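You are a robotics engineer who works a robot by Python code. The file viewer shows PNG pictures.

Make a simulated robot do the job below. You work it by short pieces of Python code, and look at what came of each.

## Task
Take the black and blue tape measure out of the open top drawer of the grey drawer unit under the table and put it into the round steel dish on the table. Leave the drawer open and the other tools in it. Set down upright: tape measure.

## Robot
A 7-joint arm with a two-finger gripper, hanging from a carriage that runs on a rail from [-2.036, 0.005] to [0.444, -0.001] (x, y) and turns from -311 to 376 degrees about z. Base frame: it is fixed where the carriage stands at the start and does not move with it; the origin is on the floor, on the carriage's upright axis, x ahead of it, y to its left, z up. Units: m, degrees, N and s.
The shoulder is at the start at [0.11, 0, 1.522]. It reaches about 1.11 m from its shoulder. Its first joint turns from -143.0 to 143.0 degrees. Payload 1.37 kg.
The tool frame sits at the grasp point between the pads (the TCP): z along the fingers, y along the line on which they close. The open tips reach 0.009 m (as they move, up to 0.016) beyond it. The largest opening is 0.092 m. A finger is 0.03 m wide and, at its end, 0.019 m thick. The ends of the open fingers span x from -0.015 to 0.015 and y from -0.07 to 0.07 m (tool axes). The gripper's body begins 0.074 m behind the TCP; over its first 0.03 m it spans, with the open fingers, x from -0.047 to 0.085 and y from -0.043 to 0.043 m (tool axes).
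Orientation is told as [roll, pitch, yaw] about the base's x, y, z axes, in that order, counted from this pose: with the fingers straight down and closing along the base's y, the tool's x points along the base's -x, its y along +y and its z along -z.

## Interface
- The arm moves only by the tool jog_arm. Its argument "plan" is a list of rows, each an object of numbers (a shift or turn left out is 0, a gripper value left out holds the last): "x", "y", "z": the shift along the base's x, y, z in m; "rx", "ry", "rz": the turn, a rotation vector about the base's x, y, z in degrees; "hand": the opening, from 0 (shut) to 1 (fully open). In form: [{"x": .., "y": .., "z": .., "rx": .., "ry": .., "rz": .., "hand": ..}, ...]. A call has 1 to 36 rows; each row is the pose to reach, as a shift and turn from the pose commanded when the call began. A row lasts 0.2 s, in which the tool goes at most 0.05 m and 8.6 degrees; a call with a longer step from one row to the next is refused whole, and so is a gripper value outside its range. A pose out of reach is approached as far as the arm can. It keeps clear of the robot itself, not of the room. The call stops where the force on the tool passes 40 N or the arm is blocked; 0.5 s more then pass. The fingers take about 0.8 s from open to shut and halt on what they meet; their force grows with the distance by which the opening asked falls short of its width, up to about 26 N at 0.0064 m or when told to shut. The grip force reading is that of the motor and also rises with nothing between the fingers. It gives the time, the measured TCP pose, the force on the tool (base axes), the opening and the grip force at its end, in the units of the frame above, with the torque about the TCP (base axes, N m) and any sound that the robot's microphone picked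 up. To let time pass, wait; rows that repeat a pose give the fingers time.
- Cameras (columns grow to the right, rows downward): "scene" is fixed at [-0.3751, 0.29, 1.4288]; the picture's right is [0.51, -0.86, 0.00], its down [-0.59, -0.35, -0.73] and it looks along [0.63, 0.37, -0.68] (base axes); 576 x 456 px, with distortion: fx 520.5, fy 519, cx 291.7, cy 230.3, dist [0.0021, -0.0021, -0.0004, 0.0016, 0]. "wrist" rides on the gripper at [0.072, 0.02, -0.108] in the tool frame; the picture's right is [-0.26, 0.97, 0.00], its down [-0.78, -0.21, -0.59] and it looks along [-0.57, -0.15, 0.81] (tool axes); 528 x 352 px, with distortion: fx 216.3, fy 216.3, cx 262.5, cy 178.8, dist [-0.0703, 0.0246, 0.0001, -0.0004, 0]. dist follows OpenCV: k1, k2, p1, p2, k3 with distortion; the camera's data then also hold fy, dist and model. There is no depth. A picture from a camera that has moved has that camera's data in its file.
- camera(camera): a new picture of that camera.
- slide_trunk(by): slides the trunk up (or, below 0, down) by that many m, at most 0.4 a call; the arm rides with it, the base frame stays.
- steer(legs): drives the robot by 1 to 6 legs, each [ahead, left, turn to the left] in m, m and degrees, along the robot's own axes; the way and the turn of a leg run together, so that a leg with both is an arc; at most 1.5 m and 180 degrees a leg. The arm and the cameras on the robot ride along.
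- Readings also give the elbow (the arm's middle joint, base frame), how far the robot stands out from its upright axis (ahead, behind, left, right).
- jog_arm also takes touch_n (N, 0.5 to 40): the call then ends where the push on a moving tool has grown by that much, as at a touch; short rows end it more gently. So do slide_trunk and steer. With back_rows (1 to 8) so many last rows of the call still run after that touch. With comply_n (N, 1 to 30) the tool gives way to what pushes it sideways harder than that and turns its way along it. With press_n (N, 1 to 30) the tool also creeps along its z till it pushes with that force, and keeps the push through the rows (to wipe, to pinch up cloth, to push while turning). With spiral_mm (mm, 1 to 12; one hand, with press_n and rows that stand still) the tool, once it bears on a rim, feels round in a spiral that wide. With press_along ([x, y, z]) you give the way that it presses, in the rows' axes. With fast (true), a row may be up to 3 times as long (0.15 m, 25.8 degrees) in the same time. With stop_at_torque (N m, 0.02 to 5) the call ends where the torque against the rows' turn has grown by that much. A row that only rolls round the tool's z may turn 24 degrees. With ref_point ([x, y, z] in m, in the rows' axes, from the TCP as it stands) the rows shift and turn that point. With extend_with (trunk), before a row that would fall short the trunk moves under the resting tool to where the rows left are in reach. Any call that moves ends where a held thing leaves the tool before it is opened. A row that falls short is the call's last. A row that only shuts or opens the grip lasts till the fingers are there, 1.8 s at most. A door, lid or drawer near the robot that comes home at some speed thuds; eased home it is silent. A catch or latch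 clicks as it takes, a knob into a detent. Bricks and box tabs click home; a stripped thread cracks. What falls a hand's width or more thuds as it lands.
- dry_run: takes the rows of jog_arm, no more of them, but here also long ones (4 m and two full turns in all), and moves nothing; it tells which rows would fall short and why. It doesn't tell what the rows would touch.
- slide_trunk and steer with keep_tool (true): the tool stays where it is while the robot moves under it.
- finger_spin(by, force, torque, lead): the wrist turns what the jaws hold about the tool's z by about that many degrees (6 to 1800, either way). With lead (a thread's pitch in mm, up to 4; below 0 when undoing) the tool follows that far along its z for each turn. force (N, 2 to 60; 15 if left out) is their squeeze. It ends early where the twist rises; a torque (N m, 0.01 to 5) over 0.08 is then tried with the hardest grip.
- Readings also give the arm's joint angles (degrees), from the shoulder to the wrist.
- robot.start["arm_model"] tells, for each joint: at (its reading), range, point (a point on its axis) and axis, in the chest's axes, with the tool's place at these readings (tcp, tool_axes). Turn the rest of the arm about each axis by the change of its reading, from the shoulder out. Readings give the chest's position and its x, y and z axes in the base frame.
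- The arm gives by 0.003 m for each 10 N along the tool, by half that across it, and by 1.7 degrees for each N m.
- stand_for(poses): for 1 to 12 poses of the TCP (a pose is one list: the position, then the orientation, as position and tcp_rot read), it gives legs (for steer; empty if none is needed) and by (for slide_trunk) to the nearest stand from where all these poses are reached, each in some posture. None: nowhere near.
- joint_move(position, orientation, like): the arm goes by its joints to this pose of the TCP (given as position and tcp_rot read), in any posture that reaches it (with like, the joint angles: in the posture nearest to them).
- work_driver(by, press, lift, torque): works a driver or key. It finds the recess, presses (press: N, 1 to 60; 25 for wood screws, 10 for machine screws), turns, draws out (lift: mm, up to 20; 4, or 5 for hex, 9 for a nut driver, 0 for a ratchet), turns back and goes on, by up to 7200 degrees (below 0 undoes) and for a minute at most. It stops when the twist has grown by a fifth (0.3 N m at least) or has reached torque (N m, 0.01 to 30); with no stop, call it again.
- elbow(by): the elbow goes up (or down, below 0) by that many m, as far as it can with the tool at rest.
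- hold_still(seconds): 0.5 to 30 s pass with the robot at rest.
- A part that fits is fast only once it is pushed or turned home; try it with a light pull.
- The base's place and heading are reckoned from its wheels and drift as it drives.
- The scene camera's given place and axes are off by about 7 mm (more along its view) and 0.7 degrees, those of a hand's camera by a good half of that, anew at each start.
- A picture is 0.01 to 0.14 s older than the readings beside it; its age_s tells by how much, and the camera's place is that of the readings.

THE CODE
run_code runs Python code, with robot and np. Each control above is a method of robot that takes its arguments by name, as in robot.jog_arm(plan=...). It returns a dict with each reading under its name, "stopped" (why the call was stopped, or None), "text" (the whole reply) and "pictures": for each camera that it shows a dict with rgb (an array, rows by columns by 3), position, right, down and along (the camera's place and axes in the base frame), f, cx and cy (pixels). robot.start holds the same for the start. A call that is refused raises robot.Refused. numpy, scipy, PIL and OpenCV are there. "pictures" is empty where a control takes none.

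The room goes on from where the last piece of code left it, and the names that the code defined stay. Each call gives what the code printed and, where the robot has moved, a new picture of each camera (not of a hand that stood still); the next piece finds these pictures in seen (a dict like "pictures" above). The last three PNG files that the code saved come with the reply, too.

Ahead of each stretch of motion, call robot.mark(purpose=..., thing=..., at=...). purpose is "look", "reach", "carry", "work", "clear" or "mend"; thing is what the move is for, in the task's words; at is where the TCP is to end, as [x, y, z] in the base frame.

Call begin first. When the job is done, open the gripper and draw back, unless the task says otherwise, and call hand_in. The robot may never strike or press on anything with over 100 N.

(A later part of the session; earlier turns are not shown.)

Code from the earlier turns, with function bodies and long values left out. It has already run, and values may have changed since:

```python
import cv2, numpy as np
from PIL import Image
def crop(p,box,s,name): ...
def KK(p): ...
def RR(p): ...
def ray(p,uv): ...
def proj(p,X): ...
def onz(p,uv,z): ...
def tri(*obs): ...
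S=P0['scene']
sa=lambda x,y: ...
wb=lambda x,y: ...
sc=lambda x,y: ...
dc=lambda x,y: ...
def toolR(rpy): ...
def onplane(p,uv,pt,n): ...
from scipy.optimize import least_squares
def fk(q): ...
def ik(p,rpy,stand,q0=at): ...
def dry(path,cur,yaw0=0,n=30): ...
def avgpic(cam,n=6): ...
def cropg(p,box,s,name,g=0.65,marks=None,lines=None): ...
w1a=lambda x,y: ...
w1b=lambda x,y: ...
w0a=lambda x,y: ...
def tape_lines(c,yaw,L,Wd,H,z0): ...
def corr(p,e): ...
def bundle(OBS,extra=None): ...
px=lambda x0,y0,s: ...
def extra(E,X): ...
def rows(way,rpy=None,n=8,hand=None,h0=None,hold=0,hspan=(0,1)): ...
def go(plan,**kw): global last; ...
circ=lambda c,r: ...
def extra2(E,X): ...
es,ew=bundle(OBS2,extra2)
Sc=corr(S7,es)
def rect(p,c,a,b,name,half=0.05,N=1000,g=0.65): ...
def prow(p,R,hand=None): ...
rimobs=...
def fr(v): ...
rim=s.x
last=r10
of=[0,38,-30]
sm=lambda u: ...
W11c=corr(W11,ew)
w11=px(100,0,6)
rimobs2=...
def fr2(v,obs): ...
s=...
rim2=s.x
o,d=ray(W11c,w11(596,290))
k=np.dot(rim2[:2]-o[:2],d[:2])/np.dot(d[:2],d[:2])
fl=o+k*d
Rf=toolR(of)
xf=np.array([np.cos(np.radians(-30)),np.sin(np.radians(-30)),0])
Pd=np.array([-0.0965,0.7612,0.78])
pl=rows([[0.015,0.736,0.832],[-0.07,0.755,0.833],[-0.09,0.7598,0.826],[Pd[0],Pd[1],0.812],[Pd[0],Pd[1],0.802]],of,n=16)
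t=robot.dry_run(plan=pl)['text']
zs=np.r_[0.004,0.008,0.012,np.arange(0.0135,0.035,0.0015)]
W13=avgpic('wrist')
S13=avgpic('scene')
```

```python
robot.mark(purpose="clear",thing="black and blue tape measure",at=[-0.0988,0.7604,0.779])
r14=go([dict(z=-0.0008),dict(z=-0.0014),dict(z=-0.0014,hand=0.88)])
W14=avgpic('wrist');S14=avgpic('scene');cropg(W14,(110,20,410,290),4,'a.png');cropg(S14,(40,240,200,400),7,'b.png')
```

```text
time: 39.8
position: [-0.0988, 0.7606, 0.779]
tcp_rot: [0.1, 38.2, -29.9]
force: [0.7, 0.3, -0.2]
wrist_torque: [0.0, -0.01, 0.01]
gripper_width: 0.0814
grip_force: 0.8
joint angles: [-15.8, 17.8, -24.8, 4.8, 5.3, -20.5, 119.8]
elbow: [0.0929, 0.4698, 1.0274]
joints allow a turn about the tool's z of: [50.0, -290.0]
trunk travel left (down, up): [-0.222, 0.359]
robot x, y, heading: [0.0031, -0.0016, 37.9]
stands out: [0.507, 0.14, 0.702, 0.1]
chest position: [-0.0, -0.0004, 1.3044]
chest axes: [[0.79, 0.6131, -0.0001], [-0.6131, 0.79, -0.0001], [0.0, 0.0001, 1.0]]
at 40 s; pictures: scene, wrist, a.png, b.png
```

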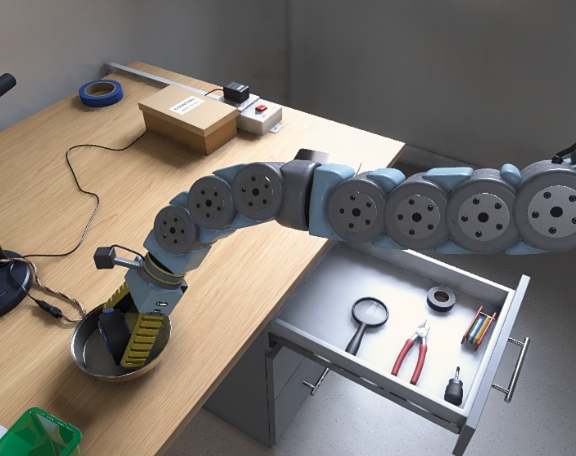

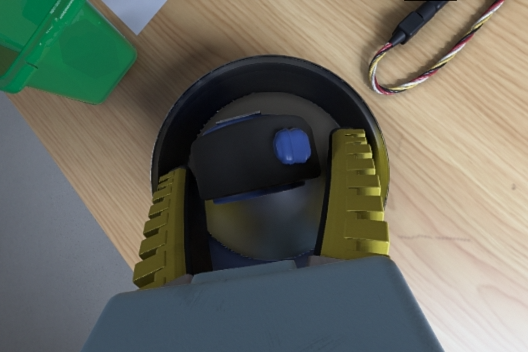

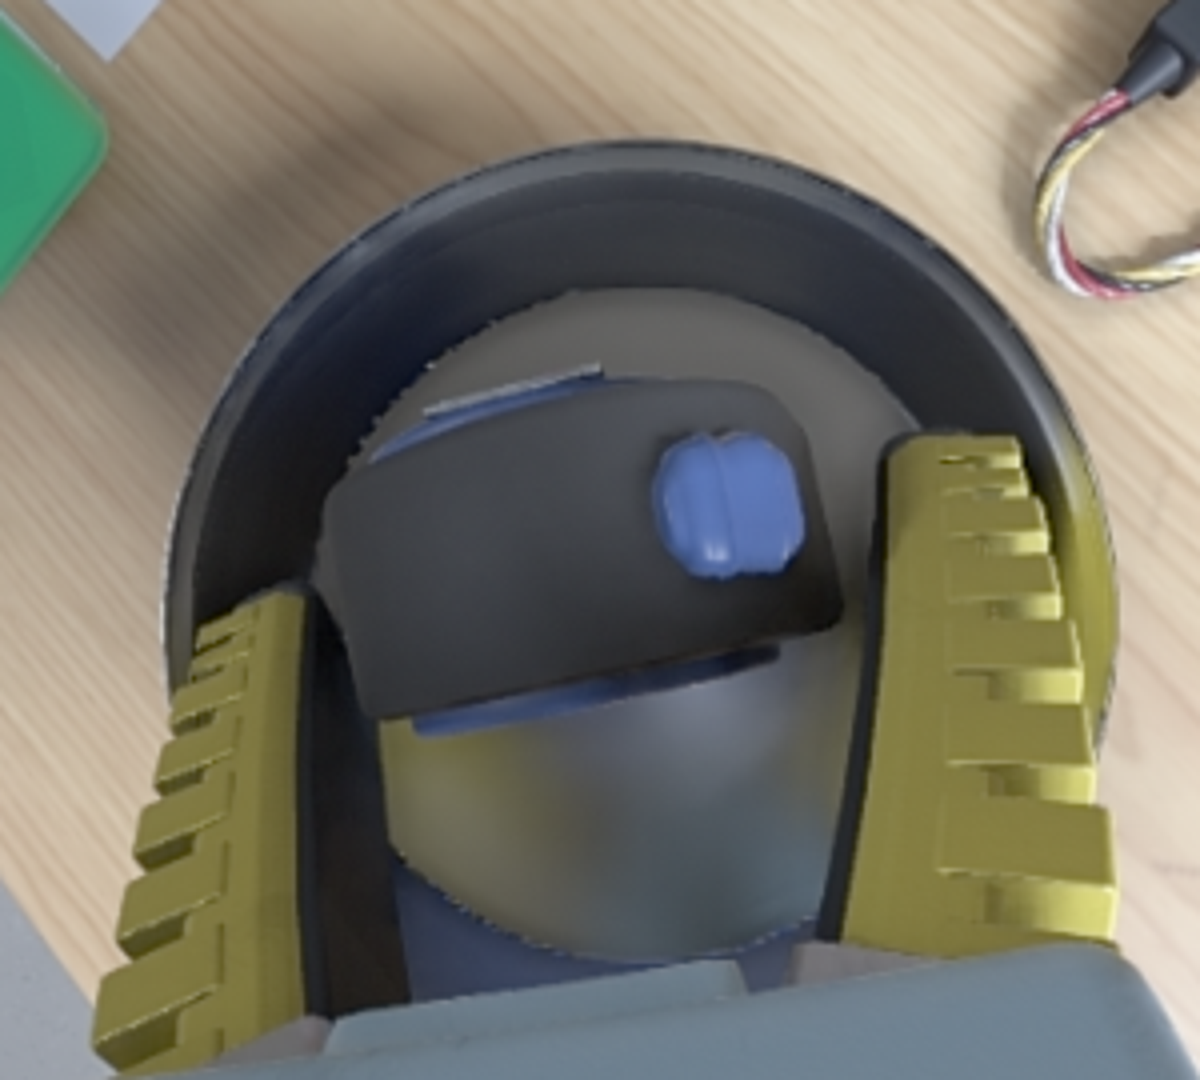

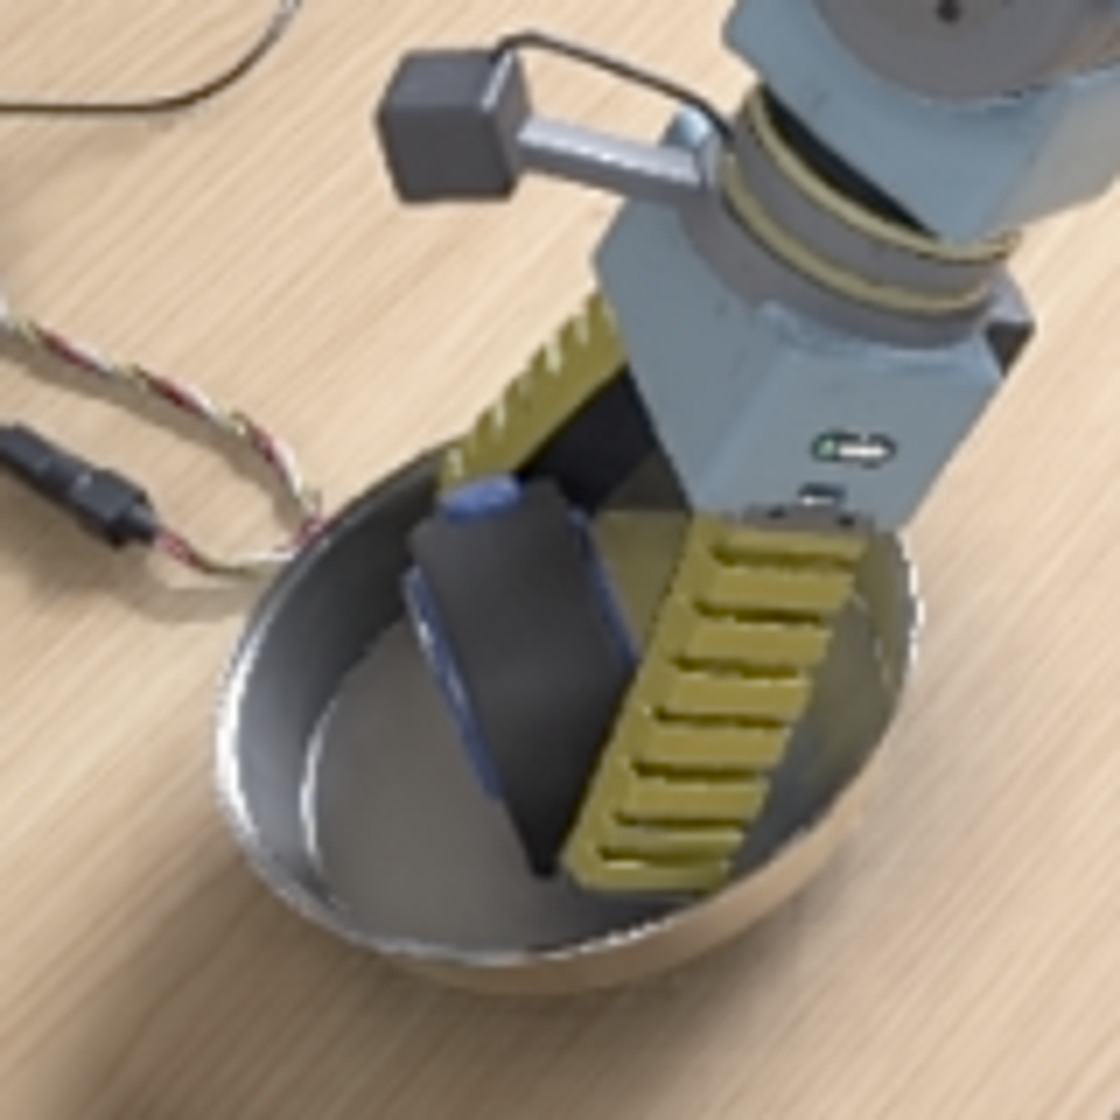

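```python
p=np.array(last['position']);end=p+0.10*xf+[0,0,0.15]
pl=rows([p+0.015*xf+[0,0,0.035],end],None,n=10,hand=1.0,h0=0.88,hspan=(0.4,0.7))
t=robot.dry_run(plan=pl)['text'];print(t)
if 'every row' in t:
    robot.mark(purpose="clear",thing="black and blue tape measure",at=end.round(3).tolist())
    r15=go(pl)
    S15=avgpic('scene');cropg(S15,(40,260,200,400),7,'a.png')
    A=np.hstack([np.asarray(S['rgb'])[210:456,260:540],S15['rgb'][210:456,260:540]]).astype(np.uint8)
    Image.fromarray(A).resize((1120,492),Image.BICUBIC).save('b.png')
```

```text
every row is in reach
time: 42.2
position: [-0.0145, 0.7112, 0.9274]
tcp_rot: [0.2, 38.1, -30.1]
force: [-0.4, -0.5, -0.6]
wrist_torque: [0.04, -0.02, -0.02]
gripper_width: 0.0913
grip_force: 0.1
joint angles: [-16.8, 11.5, -31.2, 20.7, -16.5, -37.5, 111.8]
elbow: [0.0628, 0.4209, 1.0631]
joints allow a turn about the tool's z of: [60.0, -310.0]
trunk travel left (down, up): [-0.222, 0.359]
robot x, y, heading: [0.0031, -0.0016, 37.9]
stands out: [0.541, 0.14, 0.611, 0.1]
chest position: [0.0008, 0.0002, 1.3031]
chest axes: [[0.79, 0.6131, -0.0001], [-0.6131, 0.79, 0.0], [0.0001, 0.0, 1.0]]
at 42 s; pictures: scene, wrist, a.png, b.png
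```

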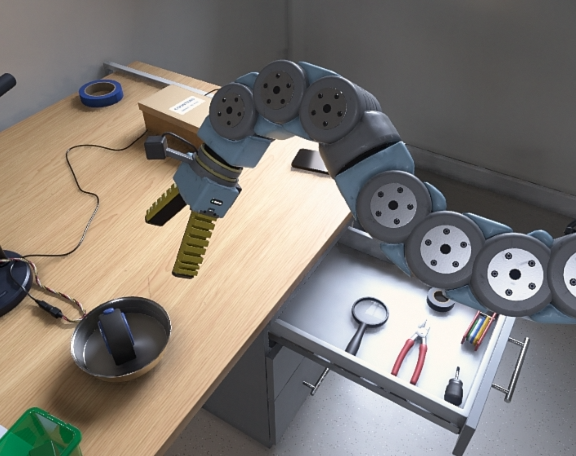

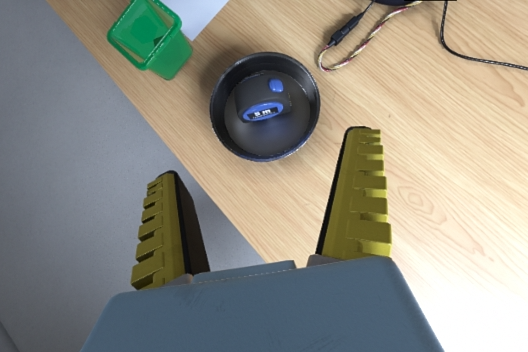

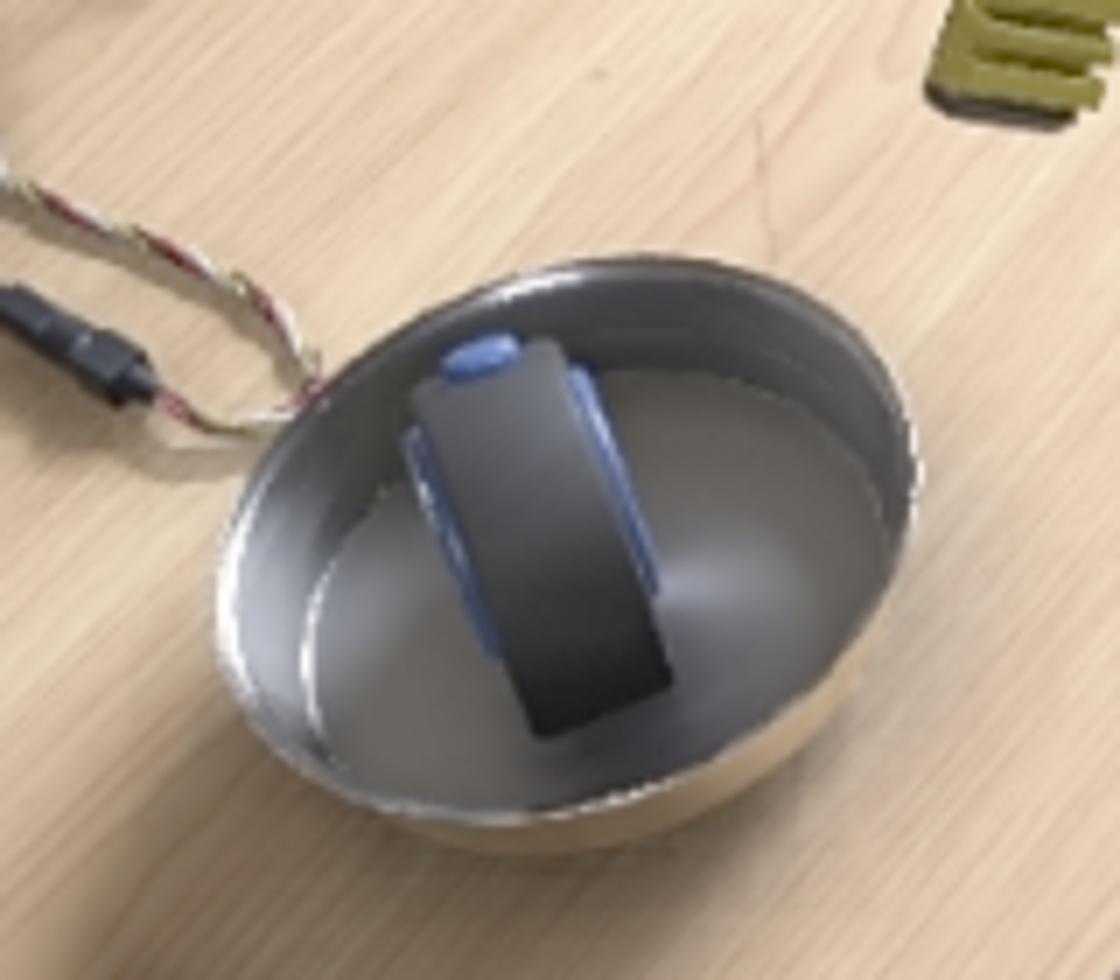

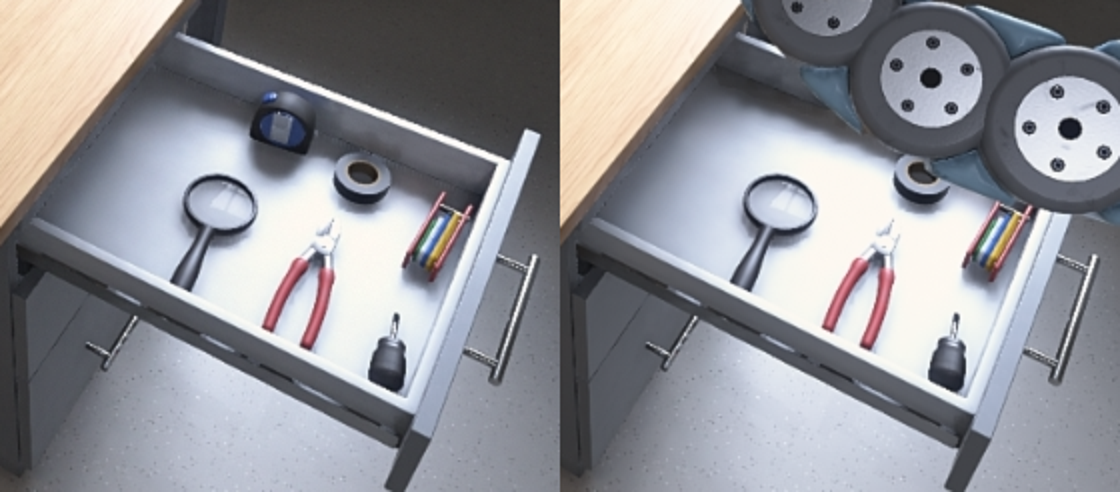

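Request:
hand_in()

```text
Handed in.
```

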